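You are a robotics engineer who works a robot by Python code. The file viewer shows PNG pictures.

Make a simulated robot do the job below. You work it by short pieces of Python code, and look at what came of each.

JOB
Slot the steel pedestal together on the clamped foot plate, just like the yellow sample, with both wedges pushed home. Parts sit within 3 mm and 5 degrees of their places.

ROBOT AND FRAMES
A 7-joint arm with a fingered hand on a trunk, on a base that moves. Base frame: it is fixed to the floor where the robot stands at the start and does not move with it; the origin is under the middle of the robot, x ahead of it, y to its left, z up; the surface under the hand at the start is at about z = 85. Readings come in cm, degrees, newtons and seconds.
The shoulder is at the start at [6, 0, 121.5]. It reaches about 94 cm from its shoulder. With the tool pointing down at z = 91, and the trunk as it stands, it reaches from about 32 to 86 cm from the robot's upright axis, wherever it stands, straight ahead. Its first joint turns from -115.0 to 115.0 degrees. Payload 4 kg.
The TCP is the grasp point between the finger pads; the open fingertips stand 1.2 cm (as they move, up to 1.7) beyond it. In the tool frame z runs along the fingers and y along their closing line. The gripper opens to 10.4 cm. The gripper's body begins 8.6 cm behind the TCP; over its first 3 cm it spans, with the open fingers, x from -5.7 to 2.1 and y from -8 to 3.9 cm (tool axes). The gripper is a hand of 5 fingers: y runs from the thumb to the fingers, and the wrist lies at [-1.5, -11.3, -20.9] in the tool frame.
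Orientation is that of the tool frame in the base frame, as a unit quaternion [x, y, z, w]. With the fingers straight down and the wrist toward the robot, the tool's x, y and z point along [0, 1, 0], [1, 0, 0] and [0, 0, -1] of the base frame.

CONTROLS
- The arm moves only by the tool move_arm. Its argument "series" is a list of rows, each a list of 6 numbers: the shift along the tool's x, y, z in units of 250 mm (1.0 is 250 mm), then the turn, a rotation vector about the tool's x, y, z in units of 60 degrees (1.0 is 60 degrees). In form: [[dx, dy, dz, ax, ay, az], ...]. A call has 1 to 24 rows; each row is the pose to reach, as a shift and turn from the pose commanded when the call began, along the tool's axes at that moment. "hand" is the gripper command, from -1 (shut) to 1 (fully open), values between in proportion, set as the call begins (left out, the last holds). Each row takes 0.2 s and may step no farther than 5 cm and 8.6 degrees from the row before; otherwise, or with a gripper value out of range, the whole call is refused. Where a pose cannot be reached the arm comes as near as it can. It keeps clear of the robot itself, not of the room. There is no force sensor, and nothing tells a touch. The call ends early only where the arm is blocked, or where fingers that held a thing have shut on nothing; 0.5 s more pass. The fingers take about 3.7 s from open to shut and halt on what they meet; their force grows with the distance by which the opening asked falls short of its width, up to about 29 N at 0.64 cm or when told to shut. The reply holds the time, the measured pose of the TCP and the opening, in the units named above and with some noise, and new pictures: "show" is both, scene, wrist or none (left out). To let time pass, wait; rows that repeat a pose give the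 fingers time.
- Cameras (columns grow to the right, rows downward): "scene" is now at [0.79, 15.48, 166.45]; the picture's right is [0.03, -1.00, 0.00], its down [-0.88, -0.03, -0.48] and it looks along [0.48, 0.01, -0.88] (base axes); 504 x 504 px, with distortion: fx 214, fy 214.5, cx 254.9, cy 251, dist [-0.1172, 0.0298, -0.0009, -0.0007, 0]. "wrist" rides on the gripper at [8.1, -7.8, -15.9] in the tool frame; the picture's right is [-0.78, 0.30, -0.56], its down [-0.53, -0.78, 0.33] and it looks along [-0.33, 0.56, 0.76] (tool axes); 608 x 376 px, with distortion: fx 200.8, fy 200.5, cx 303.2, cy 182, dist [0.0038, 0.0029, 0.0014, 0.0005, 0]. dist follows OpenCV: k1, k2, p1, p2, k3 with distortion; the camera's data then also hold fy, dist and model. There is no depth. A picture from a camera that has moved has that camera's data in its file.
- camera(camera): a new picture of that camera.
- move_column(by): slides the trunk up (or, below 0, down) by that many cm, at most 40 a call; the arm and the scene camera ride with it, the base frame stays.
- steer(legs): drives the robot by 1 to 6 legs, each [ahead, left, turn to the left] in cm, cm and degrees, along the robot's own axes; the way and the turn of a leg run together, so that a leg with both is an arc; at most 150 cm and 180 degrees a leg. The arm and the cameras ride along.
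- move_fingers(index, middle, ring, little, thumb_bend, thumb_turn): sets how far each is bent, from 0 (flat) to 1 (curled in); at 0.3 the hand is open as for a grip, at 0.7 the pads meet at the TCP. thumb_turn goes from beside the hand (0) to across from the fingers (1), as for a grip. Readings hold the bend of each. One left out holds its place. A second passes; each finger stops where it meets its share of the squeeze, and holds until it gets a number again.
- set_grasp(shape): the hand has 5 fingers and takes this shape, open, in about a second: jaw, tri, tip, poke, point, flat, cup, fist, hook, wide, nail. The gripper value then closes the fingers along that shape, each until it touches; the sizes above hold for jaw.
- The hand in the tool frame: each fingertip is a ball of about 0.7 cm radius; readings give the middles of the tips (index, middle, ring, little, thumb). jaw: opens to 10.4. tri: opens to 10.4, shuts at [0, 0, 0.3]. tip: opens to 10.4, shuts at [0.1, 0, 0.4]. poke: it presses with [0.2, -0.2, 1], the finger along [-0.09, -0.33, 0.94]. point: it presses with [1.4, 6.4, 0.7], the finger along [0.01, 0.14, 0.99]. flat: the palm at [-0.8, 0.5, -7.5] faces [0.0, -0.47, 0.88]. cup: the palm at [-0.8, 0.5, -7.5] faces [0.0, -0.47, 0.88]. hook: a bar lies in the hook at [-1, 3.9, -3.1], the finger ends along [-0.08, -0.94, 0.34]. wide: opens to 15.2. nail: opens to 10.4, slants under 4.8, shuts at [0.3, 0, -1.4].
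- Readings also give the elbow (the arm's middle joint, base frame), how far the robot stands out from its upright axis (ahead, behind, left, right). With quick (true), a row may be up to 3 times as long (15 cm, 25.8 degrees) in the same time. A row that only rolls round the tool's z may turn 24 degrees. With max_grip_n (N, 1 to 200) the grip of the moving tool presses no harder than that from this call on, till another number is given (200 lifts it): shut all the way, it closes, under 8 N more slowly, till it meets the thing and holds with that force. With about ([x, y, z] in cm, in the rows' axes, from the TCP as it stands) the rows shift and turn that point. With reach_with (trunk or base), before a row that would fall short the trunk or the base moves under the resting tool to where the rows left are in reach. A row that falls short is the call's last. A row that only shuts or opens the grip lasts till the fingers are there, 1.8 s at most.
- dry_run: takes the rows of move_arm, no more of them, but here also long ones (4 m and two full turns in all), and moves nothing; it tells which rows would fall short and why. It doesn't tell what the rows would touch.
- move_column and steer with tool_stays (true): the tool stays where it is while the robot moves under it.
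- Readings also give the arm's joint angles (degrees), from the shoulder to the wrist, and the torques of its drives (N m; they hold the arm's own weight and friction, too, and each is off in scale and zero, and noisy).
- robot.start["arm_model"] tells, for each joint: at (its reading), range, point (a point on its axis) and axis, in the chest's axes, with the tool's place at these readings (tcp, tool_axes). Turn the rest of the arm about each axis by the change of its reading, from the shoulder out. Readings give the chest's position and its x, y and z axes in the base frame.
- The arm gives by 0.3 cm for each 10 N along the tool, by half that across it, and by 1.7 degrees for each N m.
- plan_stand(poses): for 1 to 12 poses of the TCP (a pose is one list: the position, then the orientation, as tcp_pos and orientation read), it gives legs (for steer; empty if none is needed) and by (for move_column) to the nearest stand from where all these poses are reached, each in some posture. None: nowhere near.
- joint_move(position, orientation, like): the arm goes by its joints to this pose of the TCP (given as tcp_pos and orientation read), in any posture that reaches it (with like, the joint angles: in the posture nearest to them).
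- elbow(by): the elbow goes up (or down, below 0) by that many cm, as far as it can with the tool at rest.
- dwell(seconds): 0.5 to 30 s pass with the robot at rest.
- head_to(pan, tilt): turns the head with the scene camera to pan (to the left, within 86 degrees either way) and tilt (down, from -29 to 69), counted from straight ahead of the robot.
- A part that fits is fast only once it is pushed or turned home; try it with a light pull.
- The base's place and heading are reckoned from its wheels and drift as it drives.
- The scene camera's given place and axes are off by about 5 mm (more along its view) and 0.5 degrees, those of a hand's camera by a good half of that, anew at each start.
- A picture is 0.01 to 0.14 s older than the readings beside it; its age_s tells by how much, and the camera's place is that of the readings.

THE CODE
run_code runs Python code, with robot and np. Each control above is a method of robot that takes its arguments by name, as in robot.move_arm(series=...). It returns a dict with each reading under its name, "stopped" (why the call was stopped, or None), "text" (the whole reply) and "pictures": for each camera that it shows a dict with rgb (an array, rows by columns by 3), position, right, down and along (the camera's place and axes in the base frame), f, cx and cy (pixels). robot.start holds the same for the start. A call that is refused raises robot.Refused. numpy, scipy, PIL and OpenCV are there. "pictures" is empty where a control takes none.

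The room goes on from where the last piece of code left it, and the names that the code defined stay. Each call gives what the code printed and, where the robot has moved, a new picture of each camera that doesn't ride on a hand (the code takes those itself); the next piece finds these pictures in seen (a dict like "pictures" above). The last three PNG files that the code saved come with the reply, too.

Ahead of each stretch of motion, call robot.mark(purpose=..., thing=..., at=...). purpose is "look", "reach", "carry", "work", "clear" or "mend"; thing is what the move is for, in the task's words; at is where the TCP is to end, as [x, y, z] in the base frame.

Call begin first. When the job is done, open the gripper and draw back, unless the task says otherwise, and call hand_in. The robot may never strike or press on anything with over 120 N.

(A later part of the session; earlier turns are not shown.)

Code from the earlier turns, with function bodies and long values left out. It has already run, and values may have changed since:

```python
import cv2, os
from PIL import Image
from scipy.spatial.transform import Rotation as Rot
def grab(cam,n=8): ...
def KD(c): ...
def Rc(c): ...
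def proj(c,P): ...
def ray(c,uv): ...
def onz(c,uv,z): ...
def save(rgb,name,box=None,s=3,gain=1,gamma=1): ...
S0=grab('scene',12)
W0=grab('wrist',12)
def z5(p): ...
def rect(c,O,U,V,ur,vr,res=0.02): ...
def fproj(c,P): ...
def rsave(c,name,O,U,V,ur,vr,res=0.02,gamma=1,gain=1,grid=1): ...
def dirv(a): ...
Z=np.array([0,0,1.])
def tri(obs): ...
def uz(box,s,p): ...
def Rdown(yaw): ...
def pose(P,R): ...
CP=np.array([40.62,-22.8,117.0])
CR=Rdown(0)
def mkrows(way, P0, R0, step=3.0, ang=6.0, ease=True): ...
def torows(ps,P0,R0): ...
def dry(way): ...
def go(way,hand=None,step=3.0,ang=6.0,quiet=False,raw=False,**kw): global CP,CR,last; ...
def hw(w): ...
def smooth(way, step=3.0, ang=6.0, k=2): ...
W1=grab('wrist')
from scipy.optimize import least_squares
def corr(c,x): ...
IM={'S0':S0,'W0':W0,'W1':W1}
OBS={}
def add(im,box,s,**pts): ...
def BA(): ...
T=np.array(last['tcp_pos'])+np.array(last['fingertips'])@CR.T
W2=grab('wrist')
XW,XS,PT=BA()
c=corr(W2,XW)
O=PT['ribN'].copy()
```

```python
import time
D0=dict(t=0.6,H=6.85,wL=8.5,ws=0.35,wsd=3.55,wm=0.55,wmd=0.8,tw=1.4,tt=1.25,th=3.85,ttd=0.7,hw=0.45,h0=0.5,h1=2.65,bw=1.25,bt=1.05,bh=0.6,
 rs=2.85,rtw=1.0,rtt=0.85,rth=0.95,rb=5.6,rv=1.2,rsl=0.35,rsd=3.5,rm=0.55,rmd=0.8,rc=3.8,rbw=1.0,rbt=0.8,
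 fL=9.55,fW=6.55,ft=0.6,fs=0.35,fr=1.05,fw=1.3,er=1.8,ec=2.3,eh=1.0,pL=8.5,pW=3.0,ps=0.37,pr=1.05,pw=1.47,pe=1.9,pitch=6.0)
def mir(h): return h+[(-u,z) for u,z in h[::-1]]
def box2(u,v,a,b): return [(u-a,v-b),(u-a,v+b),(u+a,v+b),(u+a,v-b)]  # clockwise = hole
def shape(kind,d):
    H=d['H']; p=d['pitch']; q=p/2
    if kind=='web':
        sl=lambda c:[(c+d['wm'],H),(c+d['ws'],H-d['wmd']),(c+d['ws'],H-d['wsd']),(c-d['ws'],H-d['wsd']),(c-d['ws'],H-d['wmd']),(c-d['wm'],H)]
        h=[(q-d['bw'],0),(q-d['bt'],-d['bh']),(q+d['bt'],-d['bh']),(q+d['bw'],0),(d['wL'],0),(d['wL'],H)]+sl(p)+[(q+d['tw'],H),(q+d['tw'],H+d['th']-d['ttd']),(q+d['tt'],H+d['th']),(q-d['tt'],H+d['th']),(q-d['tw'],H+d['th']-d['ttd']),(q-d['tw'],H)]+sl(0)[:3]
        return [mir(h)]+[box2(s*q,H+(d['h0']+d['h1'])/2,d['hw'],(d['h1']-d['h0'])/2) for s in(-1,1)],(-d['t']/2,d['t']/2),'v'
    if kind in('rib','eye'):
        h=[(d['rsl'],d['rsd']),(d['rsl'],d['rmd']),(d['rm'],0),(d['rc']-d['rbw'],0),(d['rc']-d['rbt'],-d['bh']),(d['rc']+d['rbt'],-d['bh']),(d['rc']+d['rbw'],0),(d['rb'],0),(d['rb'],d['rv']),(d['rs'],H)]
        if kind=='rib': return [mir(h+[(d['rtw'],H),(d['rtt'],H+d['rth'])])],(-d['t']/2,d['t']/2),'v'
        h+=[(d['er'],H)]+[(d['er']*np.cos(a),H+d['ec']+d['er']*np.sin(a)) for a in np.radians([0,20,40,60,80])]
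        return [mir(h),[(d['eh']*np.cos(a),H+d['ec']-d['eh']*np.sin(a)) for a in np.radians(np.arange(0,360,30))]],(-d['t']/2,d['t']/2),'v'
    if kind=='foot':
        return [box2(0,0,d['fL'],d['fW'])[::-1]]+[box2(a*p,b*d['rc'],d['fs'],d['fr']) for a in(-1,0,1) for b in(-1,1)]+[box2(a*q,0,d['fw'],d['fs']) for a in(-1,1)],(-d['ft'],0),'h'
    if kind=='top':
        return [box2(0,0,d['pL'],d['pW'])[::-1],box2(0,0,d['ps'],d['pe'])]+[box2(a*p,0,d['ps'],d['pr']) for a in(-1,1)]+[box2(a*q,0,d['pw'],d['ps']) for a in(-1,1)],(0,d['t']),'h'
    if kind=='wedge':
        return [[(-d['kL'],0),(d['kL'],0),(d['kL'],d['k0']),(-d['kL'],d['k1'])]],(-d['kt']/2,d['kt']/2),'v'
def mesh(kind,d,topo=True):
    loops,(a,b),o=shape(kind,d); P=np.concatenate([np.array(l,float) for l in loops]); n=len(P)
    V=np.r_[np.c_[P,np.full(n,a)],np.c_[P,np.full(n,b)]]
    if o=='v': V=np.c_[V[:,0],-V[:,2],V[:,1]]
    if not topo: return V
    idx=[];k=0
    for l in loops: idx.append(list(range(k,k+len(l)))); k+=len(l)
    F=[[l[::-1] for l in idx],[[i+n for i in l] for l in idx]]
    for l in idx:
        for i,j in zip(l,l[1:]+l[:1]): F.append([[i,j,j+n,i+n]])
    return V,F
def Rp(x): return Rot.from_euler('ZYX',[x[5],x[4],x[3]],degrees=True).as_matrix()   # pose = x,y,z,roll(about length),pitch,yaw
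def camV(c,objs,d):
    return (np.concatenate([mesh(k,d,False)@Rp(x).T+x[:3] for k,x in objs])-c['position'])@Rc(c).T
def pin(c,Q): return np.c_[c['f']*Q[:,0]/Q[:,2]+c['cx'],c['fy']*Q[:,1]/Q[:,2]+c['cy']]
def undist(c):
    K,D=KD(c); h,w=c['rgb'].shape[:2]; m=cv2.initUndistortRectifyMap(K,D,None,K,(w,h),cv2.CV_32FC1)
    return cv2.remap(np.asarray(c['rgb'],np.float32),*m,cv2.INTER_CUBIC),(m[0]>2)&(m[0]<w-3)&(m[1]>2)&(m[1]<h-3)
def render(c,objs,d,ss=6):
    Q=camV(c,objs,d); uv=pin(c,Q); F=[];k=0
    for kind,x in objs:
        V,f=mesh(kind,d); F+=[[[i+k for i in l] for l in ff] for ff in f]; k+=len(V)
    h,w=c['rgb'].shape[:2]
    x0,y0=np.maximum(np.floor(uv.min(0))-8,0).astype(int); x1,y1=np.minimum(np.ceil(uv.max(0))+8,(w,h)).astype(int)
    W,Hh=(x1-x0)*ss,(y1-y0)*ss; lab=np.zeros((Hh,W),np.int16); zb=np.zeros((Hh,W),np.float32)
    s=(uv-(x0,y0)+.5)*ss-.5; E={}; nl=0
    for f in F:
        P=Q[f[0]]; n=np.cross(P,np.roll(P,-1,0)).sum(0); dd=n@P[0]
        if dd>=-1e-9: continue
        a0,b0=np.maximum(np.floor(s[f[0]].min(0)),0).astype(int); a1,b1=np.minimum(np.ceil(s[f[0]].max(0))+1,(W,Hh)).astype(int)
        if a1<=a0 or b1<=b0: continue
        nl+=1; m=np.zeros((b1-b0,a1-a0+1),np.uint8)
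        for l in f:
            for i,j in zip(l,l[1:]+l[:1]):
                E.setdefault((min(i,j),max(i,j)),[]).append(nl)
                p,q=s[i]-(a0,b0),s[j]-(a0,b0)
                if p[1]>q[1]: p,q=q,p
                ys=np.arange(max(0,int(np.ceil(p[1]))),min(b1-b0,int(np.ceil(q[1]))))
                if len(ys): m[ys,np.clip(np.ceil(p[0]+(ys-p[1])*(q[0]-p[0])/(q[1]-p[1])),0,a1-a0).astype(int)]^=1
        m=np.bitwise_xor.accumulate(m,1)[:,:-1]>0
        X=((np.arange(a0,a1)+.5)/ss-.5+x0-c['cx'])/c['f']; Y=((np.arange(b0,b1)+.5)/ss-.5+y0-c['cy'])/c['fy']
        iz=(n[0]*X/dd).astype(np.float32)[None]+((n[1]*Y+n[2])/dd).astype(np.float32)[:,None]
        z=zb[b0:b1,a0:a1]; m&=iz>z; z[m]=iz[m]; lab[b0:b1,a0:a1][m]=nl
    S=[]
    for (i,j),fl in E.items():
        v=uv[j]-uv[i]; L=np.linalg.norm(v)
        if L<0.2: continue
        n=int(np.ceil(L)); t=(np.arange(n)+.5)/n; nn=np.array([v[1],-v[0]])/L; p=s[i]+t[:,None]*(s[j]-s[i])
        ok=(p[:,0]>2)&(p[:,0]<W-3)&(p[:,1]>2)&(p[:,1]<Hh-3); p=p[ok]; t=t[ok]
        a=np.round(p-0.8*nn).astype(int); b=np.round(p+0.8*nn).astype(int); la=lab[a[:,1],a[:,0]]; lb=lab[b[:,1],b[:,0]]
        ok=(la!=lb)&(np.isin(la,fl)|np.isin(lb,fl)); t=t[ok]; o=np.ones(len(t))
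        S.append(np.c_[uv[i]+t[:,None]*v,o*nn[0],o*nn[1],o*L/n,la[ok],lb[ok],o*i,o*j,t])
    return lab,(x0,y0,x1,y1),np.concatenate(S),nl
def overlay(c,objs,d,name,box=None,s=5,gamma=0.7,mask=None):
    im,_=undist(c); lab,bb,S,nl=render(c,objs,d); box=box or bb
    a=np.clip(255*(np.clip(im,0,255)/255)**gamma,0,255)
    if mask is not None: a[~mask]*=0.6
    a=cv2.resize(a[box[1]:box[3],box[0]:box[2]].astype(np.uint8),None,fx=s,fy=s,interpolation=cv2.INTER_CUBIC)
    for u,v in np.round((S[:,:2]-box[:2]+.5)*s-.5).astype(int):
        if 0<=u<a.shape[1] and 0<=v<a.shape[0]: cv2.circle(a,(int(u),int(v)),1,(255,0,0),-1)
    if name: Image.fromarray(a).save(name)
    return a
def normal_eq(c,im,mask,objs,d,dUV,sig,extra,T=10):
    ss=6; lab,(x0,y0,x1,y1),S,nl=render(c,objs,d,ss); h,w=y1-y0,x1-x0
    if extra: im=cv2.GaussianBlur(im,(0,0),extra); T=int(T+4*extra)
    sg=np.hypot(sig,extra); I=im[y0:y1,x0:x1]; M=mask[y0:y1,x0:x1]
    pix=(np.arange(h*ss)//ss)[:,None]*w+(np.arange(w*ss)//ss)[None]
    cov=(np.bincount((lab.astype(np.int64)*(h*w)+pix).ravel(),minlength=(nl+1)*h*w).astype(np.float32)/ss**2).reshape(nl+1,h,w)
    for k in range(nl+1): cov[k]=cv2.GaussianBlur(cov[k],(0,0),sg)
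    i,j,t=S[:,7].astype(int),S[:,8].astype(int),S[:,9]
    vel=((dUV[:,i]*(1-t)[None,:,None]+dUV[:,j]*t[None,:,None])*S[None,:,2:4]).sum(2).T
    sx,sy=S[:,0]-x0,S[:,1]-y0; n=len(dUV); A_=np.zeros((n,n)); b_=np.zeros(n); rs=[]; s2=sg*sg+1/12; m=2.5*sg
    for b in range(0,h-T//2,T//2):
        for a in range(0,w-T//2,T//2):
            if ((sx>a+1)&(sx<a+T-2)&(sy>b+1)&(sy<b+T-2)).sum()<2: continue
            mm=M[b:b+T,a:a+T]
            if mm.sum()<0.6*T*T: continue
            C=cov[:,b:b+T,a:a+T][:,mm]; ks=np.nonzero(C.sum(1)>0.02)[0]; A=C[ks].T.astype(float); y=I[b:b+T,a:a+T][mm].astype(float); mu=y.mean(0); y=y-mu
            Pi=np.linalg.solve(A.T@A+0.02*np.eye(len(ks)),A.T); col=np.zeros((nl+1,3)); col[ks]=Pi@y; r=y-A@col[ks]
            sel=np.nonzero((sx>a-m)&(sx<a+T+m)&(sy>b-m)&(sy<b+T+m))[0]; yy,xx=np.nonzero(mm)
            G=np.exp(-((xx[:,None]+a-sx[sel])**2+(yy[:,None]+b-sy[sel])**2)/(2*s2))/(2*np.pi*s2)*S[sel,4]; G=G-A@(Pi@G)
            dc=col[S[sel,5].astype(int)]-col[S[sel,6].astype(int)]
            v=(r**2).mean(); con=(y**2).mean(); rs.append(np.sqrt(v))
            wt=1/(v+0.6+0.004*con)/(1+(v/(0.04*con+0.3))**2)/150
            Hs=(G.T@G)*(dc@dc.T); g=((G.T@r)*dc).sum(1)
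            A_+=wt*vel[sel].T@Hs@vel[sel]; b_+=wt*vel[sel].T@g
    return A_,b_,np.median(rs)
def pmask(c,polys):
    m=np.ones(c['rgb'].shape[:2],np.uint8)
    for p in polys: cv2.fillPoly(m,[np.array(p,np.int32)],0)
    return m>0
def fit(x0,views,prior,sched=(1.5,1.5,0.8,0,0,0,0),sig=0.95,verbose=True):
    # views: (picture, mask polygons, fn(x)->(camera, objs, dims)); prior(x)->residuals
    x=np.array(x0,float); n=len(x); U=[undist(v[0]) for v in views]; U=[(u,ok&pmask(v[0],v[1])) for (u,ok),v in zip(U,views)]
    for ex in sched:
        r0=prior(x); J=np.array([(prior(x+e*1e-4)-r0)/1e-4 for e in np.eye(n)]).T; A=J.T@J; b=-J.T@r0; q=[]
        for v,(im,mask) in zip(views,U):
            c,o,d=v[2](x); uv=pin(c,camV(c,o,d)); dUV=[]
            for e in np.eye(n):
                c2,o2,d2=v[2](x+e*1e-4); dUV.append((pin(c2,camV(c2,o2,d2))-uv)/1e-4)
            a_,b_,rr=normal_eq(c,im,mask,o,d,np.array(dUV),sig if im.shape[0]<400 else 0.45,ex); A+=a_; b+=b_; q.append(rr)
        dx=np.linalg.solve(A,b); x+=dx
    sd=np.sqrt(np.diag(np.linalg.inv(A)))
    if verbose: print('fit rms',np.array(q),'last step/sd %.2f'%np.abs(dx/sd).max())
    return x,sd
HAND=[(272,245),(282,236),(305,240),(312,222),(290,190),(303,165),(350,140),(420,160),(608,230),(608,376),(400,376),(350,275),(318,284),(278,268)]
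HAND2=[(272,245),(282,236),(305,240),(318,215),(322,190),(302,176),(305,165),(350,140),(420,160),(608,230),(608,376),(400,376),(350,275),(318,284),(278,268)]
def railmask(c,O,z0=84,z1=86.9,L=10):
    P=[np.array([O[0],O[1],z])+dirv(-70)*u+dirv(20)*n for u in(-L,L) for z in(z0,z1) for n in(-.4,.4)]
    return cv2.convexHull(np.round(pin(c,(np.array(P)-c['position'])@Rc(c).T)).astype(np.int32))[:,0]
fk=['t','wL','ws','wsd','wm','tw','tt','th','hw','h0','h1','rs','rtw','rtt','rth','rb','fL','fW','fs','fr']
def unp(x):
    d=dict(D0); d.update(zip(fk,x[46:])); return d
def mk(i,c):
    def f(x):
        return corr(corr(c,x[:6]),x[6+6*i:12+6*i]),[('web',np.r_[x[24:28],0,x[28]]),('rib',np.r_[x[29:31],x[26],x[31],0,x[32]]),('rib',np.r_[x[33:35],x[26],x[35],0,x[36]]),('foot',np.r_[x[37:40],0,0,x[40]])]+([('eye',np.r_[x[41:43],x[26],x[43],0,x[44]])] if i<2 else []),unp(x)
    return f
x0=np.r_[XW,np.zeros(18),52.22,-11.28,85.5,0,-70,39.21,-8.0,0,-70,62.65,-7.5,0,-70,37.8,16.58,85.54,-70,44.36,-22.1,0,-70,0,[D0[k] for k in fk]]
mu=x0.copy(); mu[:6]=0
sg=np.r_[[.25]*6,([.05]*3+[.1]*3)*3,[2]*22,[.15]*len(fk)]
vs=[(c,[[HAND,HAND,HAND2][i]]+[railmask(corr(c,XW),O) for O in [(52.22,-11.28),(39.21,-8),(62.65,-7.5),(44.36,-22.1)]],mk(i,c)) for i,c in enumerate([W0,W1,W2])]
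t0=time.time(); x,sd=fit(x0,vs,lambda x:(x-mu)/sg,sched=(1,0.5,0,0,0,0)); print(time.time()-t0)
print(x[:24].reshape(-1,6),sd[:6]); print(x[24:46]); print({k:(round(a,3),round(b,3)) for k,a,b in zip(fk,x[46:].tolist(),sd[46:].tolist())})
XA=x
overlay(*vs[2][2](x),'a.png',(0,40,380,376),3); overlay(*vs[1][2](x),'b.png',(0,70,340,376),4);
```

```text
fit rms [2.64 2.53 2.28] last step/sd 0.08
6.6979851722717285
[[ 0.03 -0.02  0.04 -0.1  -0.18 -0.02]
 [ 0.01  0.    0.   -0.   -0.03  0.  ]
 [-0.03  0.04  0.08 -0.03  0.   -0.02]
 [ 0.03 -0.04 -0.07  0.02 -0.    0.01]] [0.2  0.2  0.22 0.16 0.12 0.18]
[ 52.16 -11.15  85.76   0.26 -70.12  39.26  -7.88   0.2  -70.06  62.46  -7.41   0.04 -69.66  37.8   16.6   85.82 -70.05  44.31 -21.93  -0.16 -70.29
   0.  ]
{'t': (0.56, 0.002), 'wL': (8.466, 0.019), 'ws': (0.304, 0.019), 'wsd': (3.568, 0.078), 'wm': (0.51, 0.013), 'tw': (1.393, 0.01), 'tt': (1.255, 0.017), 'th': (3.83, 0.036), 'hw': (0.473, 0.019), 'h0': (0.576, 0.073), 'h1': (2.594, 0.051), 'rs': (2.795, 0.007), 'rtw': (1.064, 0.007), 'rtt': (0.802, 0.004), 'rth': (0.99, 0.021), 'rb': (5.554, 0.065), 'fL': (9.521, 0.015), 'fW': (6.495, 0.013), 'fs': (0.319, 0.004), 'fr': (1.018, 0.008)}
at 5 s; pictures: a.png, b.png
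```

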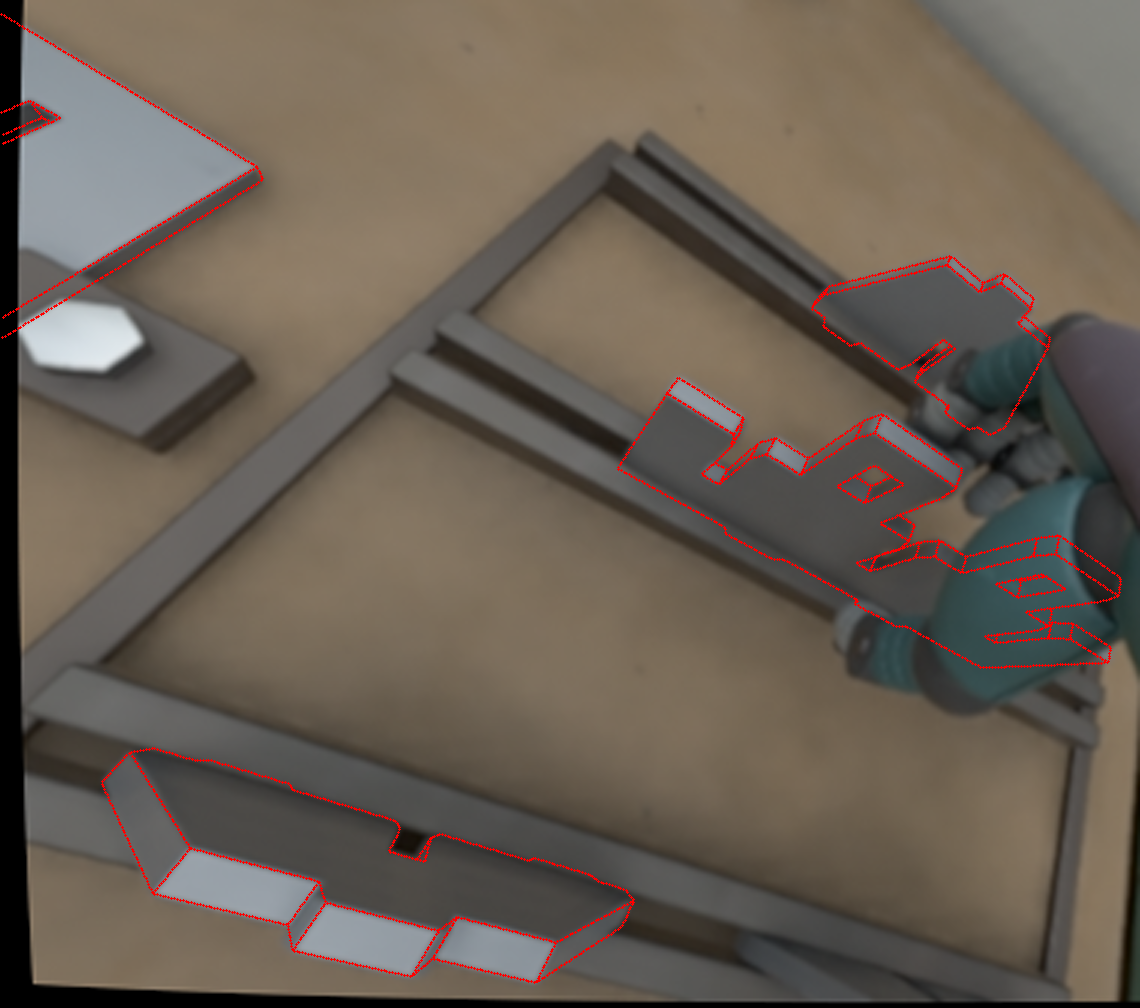

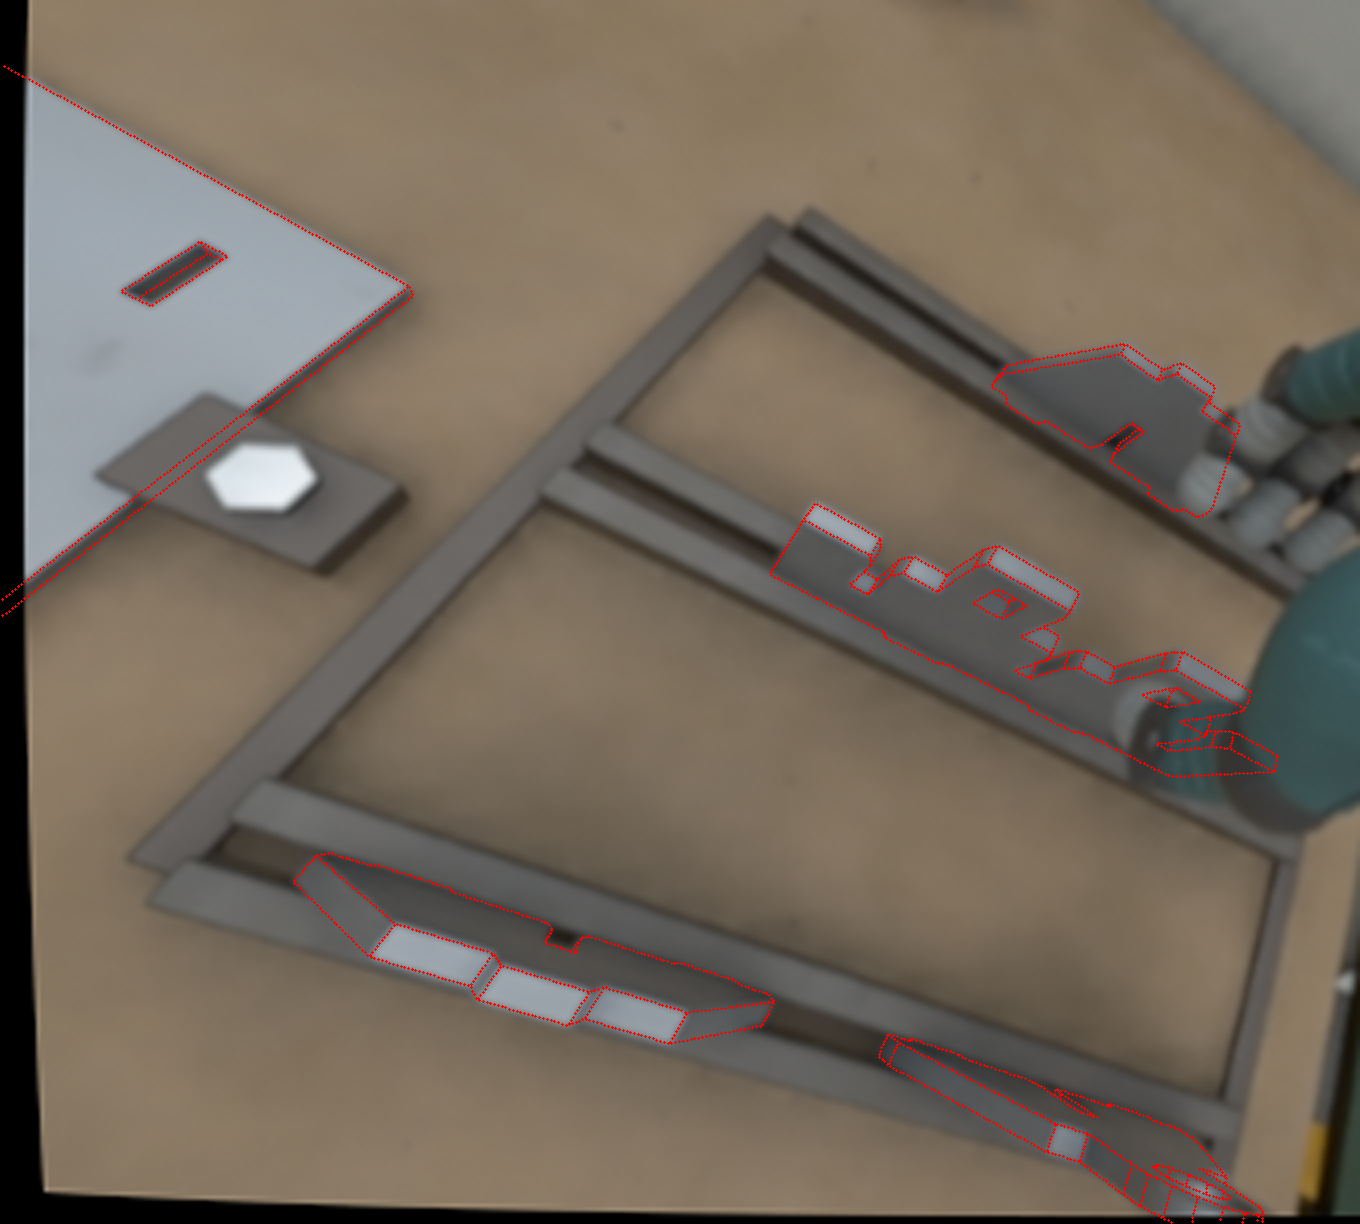

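```python
for s in (0.8,1.0,1.15,1.3,1.45):
    x_,_=fit(XA,vs,lambda x:(x-mu)/sg,sched=(0,0),sig=s); print(s,x_[46],x_[46+18])
XW=XA[:6]; D=unp(XA)
r=go([(CP,CR)],hand=-1)
print(r['bend'])
W3=grab('wrist'); save(W3['rgb'],'a.png',(180,140,370,280),7,gamma=0.7)
```

```text
fit rms [2.89 2.51 2.3 ] last step/sd 0.19
0.8 0.5607597409035591 0.31994853691892267
fit rms [2.81 2.62 2.32] last step/sd 0.13
1.0 0.5602648340445893 0.31862510303132785
fit rms [3.15 3.06 2.62] last step/sd 0.21
1.15 0.5600104201215604 0.3182699200558111
fit rms [3.62 3.53 2.96] last step/sd 0.20
1.3 0.5594493080509977 0.3153871615669209
fit rms [4.06 4.07 3.48] last step/sd 0.18
1.45 0.5587963772575025 0.31146295532541685
t 7.5 cmd [ 52.05 -10.9   91.5 ] err [0.15 0.02 0.01] rot [ 0.28 -0.2   0.46] w 0.0
  q [57.0, 58.0, 39.9, 109.5, 45.4, -1.9, -105.4] tau [0.38, -16.81, 4.99, -2.97, 0.1, 0.17, 0.26]
  tips [[0.43, 0.31, 0.28], [-1.39, 0.25, 0.47], [-2.66, 0.24, 0.0], [-4.26, 0.2, -1.27], [0.0, -1.22, 0.23]] chest [0.08, -0.12, 121.51]
[0.71, 0.71, 0.71, 0.71, 0.66, 1.0]
at 7 s; pictures: scene, a.png
```

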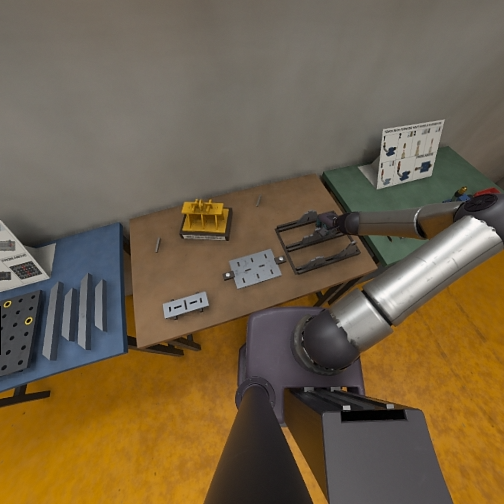

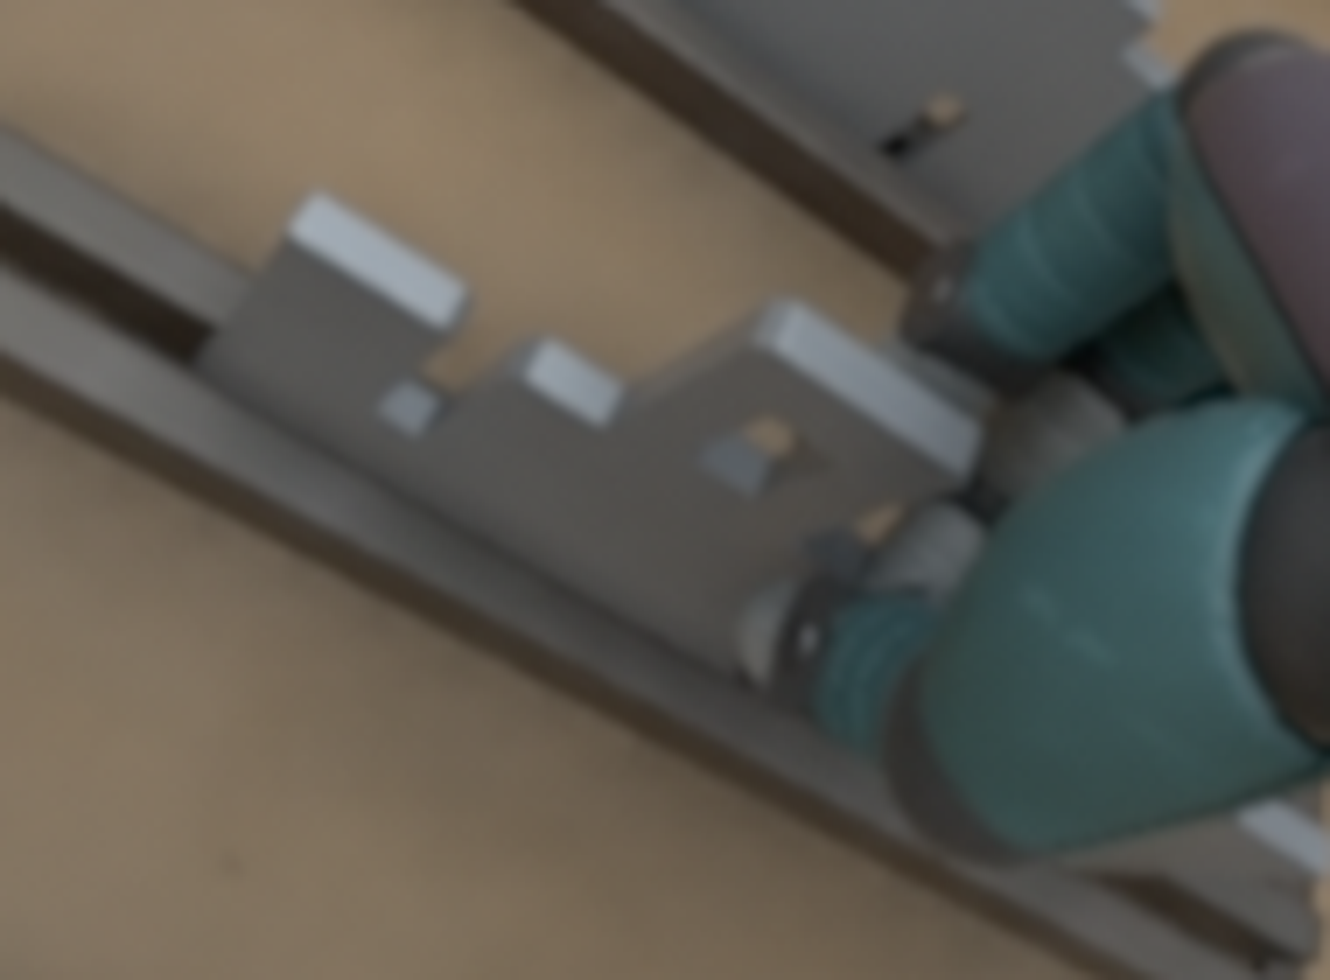

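```python
HANDC=[(283,226),(290,219),(300,214),(314,208),(319,198),(304,188),(308,172),(350,140),(420,160),(608,230),(608,376),(400,376),(372,268),(356,257),(325,267),(300,255),(284,240)]
def fitparts(c,objs,free,masks,sg=None,sched=(1.5,1.5,0.8,0,0,0,0),d=None,verbose=True):
    # objs: list of (kind,pose); free: list of prior sigmas (6 each)
    d=d or D; cc=corr(c,XW if c['rgb'].shape[0]<400 else XS)
    x0=np.concatenate([np.array(p,float) for k,p in objs]); s=np.concatenate(free).astype(float)
    f=lambda x:(cc,[(k,x[6*i:6*i+6]) for i,(k,p) in enumerate(objs)],d)
    x,sd=fit(x0,[(c,masks,f)],lambda x:(x-x0)/s,sched=sched,sig=0.9,verbose=verbose)
    if verbose:
        for i,(k,p) in enumerate(objs): print(k,np.round(x[6*i:6*i+6],3).tolist(),np.round(sd[6*i:6*i+6],3).tolist())
    return f(x)
FREE=[1,1,1,5,5,5]; FLAT=[1,1,1,.1,.1,5]
o=fitparts(W3,[('web',[52.16,-11.15,85.76,1.5,0,-70.1])],[FREE],[HANDC,railmask(corr(W3,XW),(52.16,-11.15))])
robot.mark(purpose='carry',thing='web plate into the foot plate slots',at=[37.8,16.6,91.6])
r=go(smooth([(CP+[0,0,4.0],CR)],step=0.8),raw=True)
W4=grab('wrist'); save(W4['rgb'],'a.png',(180,140,390,290),6.5,gamma=0.7)
```

```text
fit rms [2.68] last step/sd 0.02
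web [52.228, -11.257, 85.858, 3.615, -0.267, -70.472] [0.035, 0.038, 0.067, 0.2, 0.289, 0.201]
t 9.5 cmd [ 52.05 -10.9   95.5 ] err [ 0.13 -0.02 -0.04] rot [ 0.03 -0.16 -0.05] w 0.0
  q [53.6, 48.6, 36.2, 111.1, 48.0, 3.6, -100.8] tau [-0.03, -17.98, 5.71, -4.72, -0.06, 0.48, 0.14]
  tips [[0.57, 0.73, 0.43], [-1.09, 0.27, 0.5], [-2.68, 0.08, -0.1], [-4.18, 0.0, -1.23], [0.32, -0.77, 0.25]] chest [0.24, -0.03, 121.49]
at 9 s; pictures: scene, a.png
```

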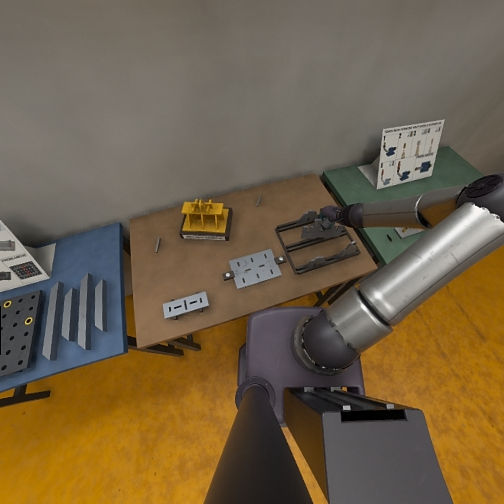

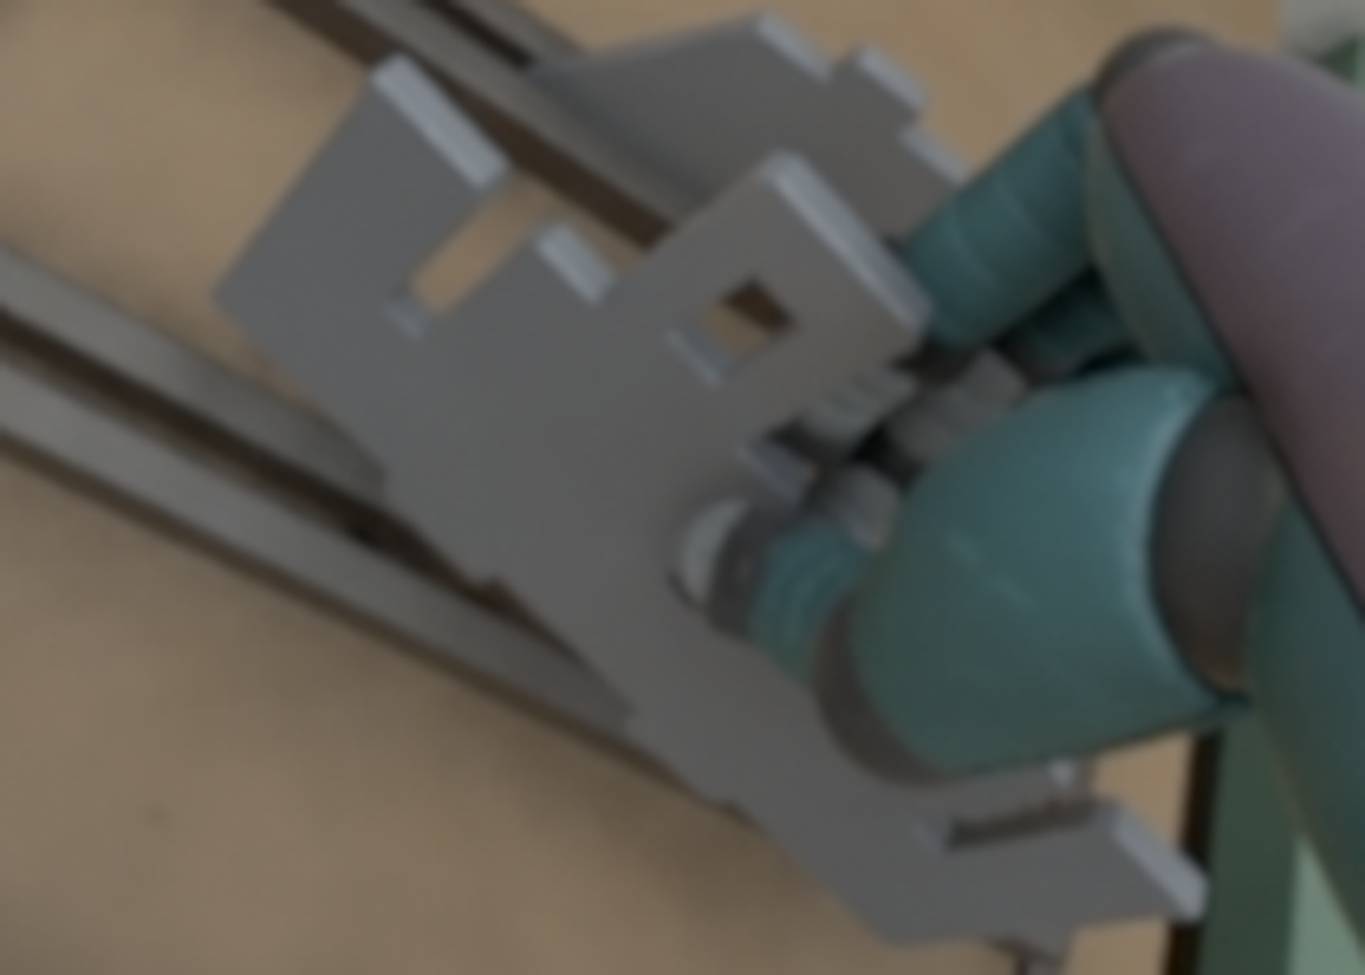

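```python
def pnp(c,pts,uv,x0):
    cc=corr(c,XW); pts=np.array(pts,float); uv=np.array(uv)
    s=least_squares(lambda x:(fproj(cc,pts@Rp(x).T+x[:3])-uv).ravel(),np.array(x0,float)); print('pnp',s.x,np.abs(s.fun).max()); return s.x
H=D['H']
p=pnp(W4,[(-8.47,-.28,0),(-8.47,-.28,H),(8.47,-.28,H),(8.47,-.28,0),(-4.25,-.28,H+3.83),(-1.75,-.28,H+3.83)],[uz((180,140),6.5,q) for q in [(211,298),(371,76),(1192,922),(893,945),(762,170),(915,328)]],[52.2,-11.2,89.8,0,0,-70])
HANDC=[(281,222),(288,214),(300,216),(305,209),(300,204),(322,192),(318,176),(350,140),(420,160),(608,230),(608,376),(400,376),(375,268),(362,253),(325,263),(302,250),(283,235)]
def fitdims(views,keys,sgd=0.15,sched=(0.8,0,0,0,0)):
    # views: (pic,objs,free,masks)
    x0=np.concatenate([[D[k] for k in keys]]+[np.array(p,float) for v in views for k,p in v[1]]); s=np.concatenate([[sgd]*len(keys)]+[f for v in views for f in v[2]]).astype(float)
    vs=[];o=len(keys)
    for c,objs,fr,m in views:
        def f(x,c=corr(c,XW if c['rgb'].shape[0]<400 else XS),objs=objs,o=o):
            d=dict(D); d.update(zip(keys,x)); return c,[(k,x[o+6*i:o+6*i+6]) for i,(k,p) in enumerate(objs)],d
        vs.append((c,m,f)); o+=6*len(objs)
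    x,sd=fit(x0,vs,lambda x:(x-x0)/s,sched=sched,sig=0.9)
    print({k:(round(a,3),round(b,3)) for k,a,b in zip(keys,x.tolist(),sd.tolist())}); print(x[len(keys):].reshape(-1,6)); print(sd[len(keys):].reshape(-1,6))
    return [v[2](x) for v in vs]
o=fitdims([(W4,[('web',p)],[FREE],[HANDC])],['H','wL','bw','bt','bh','th','wsd','ws','wm','wmd','hw','h0','h1','tw','tt','ttd'])
overlay(*o[0],'a.png',s=7); web4=o[0][1][0][1]
```

```text
pnp [ 51.33 -11.29  89.72  -7.36  -0.89 -86.  ] 0.8308573196933935
fit rms [3.02] last step/sd 0.16
{'H': (6.934, 0.088), 'wL': (8.471, 0.024), 'bw': (1.291, 0.07), 'bt': (1.135, 0.077), 'bh': (0.736, 0.046), 'th': (3.819, 0.036), 'wsd': (3.469, 0.07), 'ws': (0.348, 0.02), 'wm': (0.522, 0.04), 'wmd': (0.768, 0.12), 'hw': (0.436, 0.027), 'h0': (0.568, 0.142), 'h1': (2.571, 0.029), 'tw': (1.412, 0.03), 'tt': (1.302, 0.05), 'ttd': (0.677, 0.14)}
[[ 51.27 -11.28  89.61  -7.71  -0.4  -85.56]]
[[0.04 0.02 0.1  0.4  0.2  0.14]]
at 9 s; pictures: a.png
```

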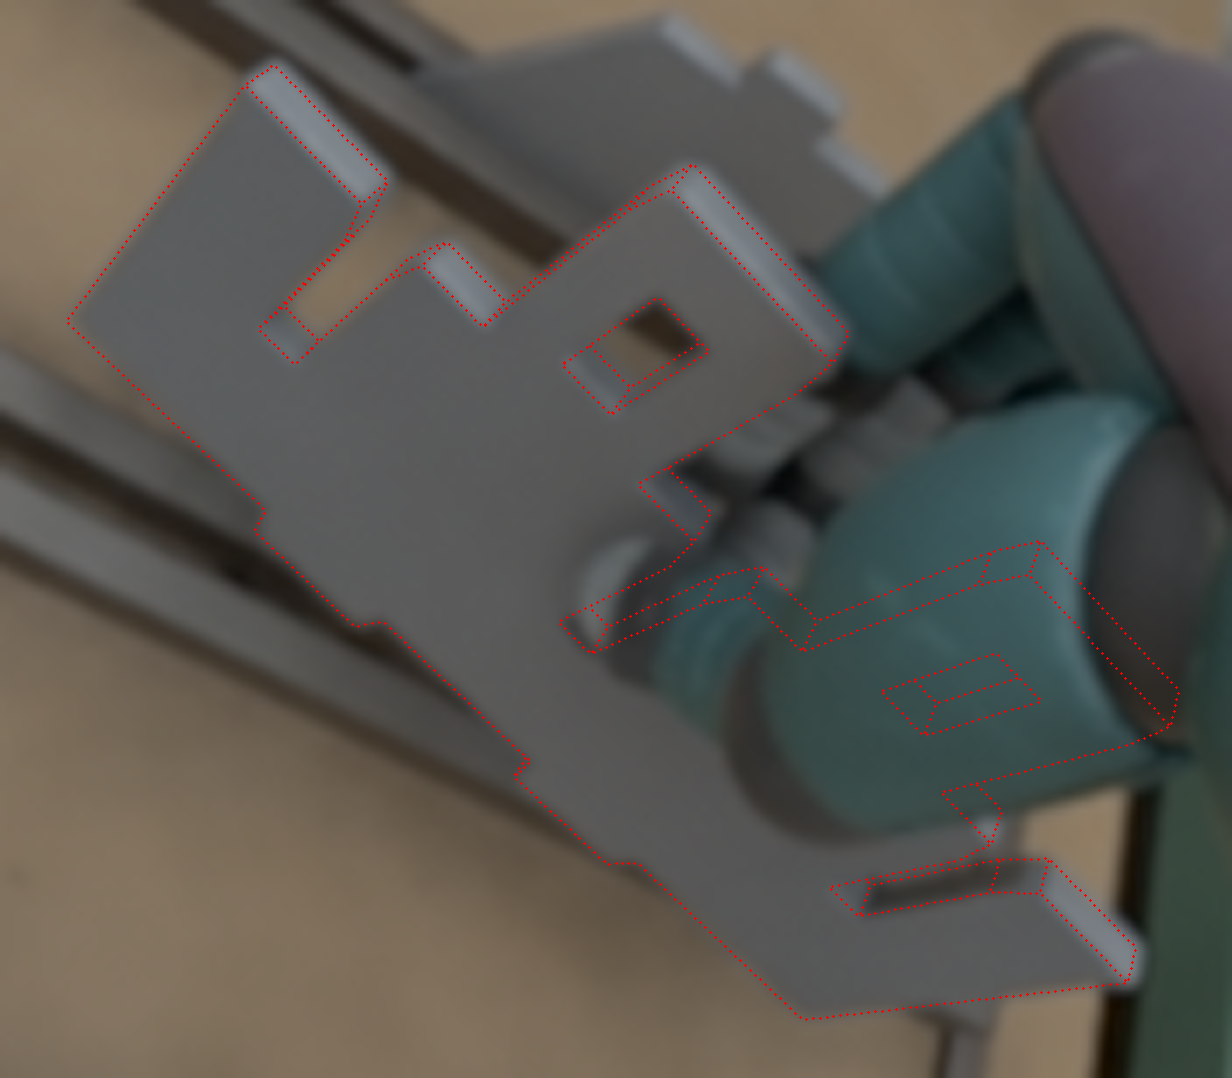

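```python
D=o[0][2]
def handfor(cur,tgt):
    dR=Rp(tgt)@Rp(cur).T
    return (np.array(tgt[:3])+dR@(CP-np.array(cur[:3])),dR@CR)
FOOT=np.array([37.8,16.6,85.82,0,0,-70.05])
a=handfor(web4,FOOT+[0,0,4.0,0,0,0]); b=handfor(web4,FOOT+[0,0,2.0,0,0,0])
print(dry([a,b]))
r=go(smooth([a,b],step=2.0,ang=3,k=3),raw=True)
W5=grab('wrist'); save(W5['rgb'],'w.png',None,2.4,gamma=0.8)
```

```text
every row is in reach
fingertips at the last pose, as now bent (base frame): [[38.0, 17.8, 93.4], [38.7, 16.2, 93.4], [39.4, 14.7, 94.0], [40.0, 13.4, 95.2], [37.0, 16.7, 93.5]]
t 14.0 cmd [37.71 16.87 93.77] err [-0.01 -0.08  0.23] rot [-0.17 -0.15 -0.07] w 0.0
  q [42.4, 78.4, 62.8, 140.4, 24.7, -54.5, -90.0] tau [0.55, -13.11, 7.67, 1.97, -1.62, 0.11, 0.07]
  tips [[0.57, 0.54, 0.47], [-1.26, 0.27, 0.4], [-2.73, 0.04, -0.03], [-4.18, 0.0, -1.23], [0.1, -0.9, 0.21]] chest [0.1, -0.06, 121.47]
at 14 s; pictures: scene, w.png
```

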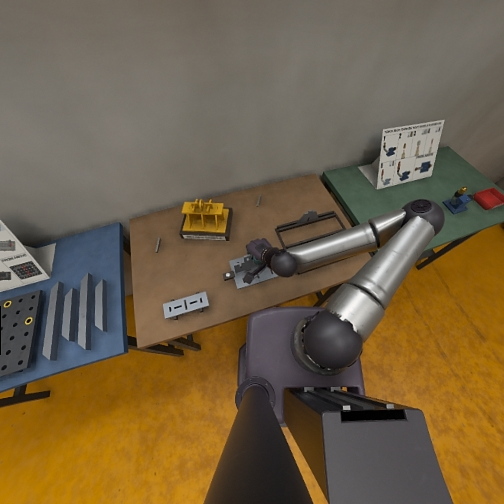

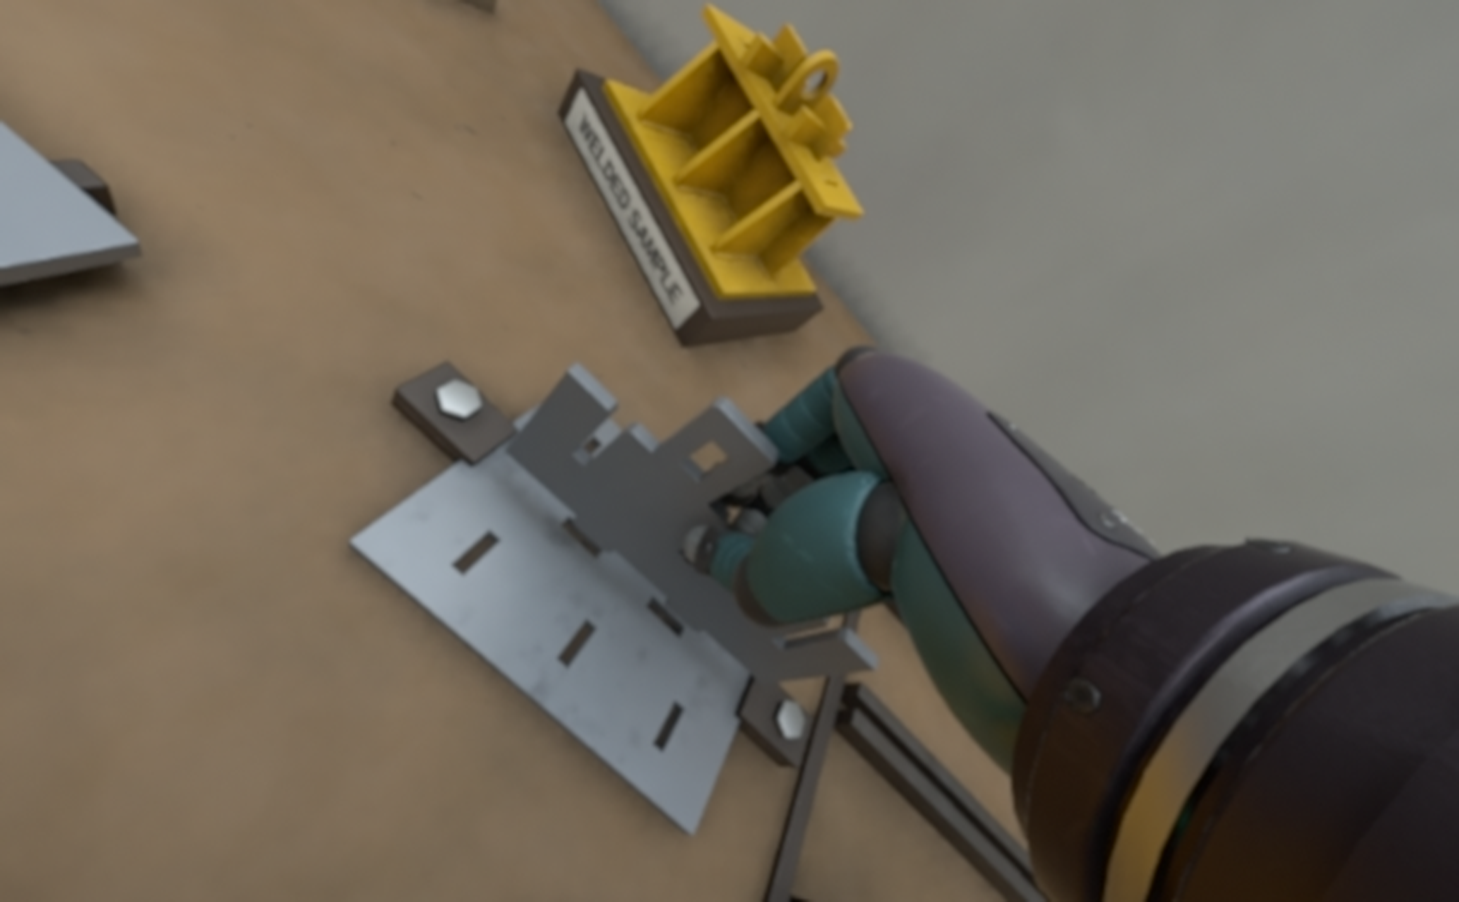

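```python
def hull(c,P):
    cc=corr(c,XW if c['rgb'].shape[0]<400 else XS); return cv2.convexHull(np.round(pin(cc,(np.array(P)-cc['position'])@Rc(cc).T)).astype(np.int32))[:,0]
def clampm(c,F): return [hull(c,np.array([(s*u,v,z) for u in(8.8,13) for v in(-1.5,1.5) for z in(-.5,1)])@Rp(F).T+F[:3]) for s in(-1,1)]
def rel(a,F):
    R=Rp(F).T@Rp(a); return np.r_[Rp(F).T@(np.array(a[:3])-F[:3]),Rot.from_matrix(R).as_euler('ZYX',degrees=True)[::-1]]
def comp(F,a):
    R=Rp(F)@Rp(a); return np.r_[Rp(F)@np.array(a[:3])+F[:3],Rot.from_matrix(R).as_euler('ZYX',degrees=True)[::-1]]
o=fitparts(W5,[('web',FOOT+[0,0,2.1,0,0,0]),('foot',FOOT)],[FREE,FLAT],[HANDC]+clampm(W5,FOOT),sched=(2.5,2.5,1.5,1.5,0.8,0,0))
o=fitdims([(W5,o[1],[FREE,[1,1,1,.3,.3,5]],[HANDC]+clampm(W5,FOOT)),(W4,[('web',web4)],[FREE],[HANDC])],['H','wL','bw','bt','bh','th','wsd','ws','wm','wmd','hw','h0','h1','tw','tt','ttd','fL','fW','fs','fr','fw','rc','ft'])[0]
print(rel(o[1][0][1],o[1][1][1]))
overlay(*o,'a.png',s=5.5)
save(W5['rgb'],'b.png',(260,0,380,110),10)
```

```text
fit rms [2.39] last step/sd 0.39
web [37.704, 16.561, 87.782, -0.339, -0.184, -68.162] [0.012, 0.009, 0.019, 0.083, 0.092, 0.073]
foot [37.755, 16.65, 85.667, 0.069, 0.053, -70.104] [0.004, 0.004, 0.013, 0.088, 0.078, 0.031]
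fit rms [2.16 2.9 ] last step/sd 0.35
{'H': (6.928, 0.06), 'wL': (8.463, 0.014), 'bw': (1.274, 0.044), 'bt': (1.084, 0.054), 'bh': (0.766, 0.031), 'th': (3.809, 0.021), 'wsd': (3.507, 0.045), 'ws': (0.339, 0.009), 'wm': (0.521, 0.017), 'wmd': (0.655, 0.106), 'hw': (0.467, 0.012), 'h0': (0.663, 0.038), 'h1': (2.584, 0.02), 'tw': (1.409, 0.014), 'tt': (1.325, 0.03), 'ttd': (0.623, 0.136), 'fL': (9.503, 0.009), 'fW': (6.512, 0.017), 'fs': (0.315, 0.004), 'fr': (1.026, 0.008), 'fw': (1.248, 0.02), 'rc': (3.794, 0.016), 'ft': (0.853, 0.064)}
[[ 37.68  16.57  87.82  -0.3   -0.13 -68.12]
 [ 37.77  16.66  85.67  -0.1    0.11 -70.1 ]
 [ 51.27 -11.28  89.64  -7.58  -0.26 -85.47]]
[[0.04 0.01 0.07 0.27 0.11 0.09]
 [0.02 0.01 0.03 0.24 0.11 0.03]
 [0.03 0.01 0.07 0.3  0.14 0.11]]
[ 0.06 -0.11  2.14 -0.2  -0.25  1.98]
at 14 s; pictures: a.png, b.png
```

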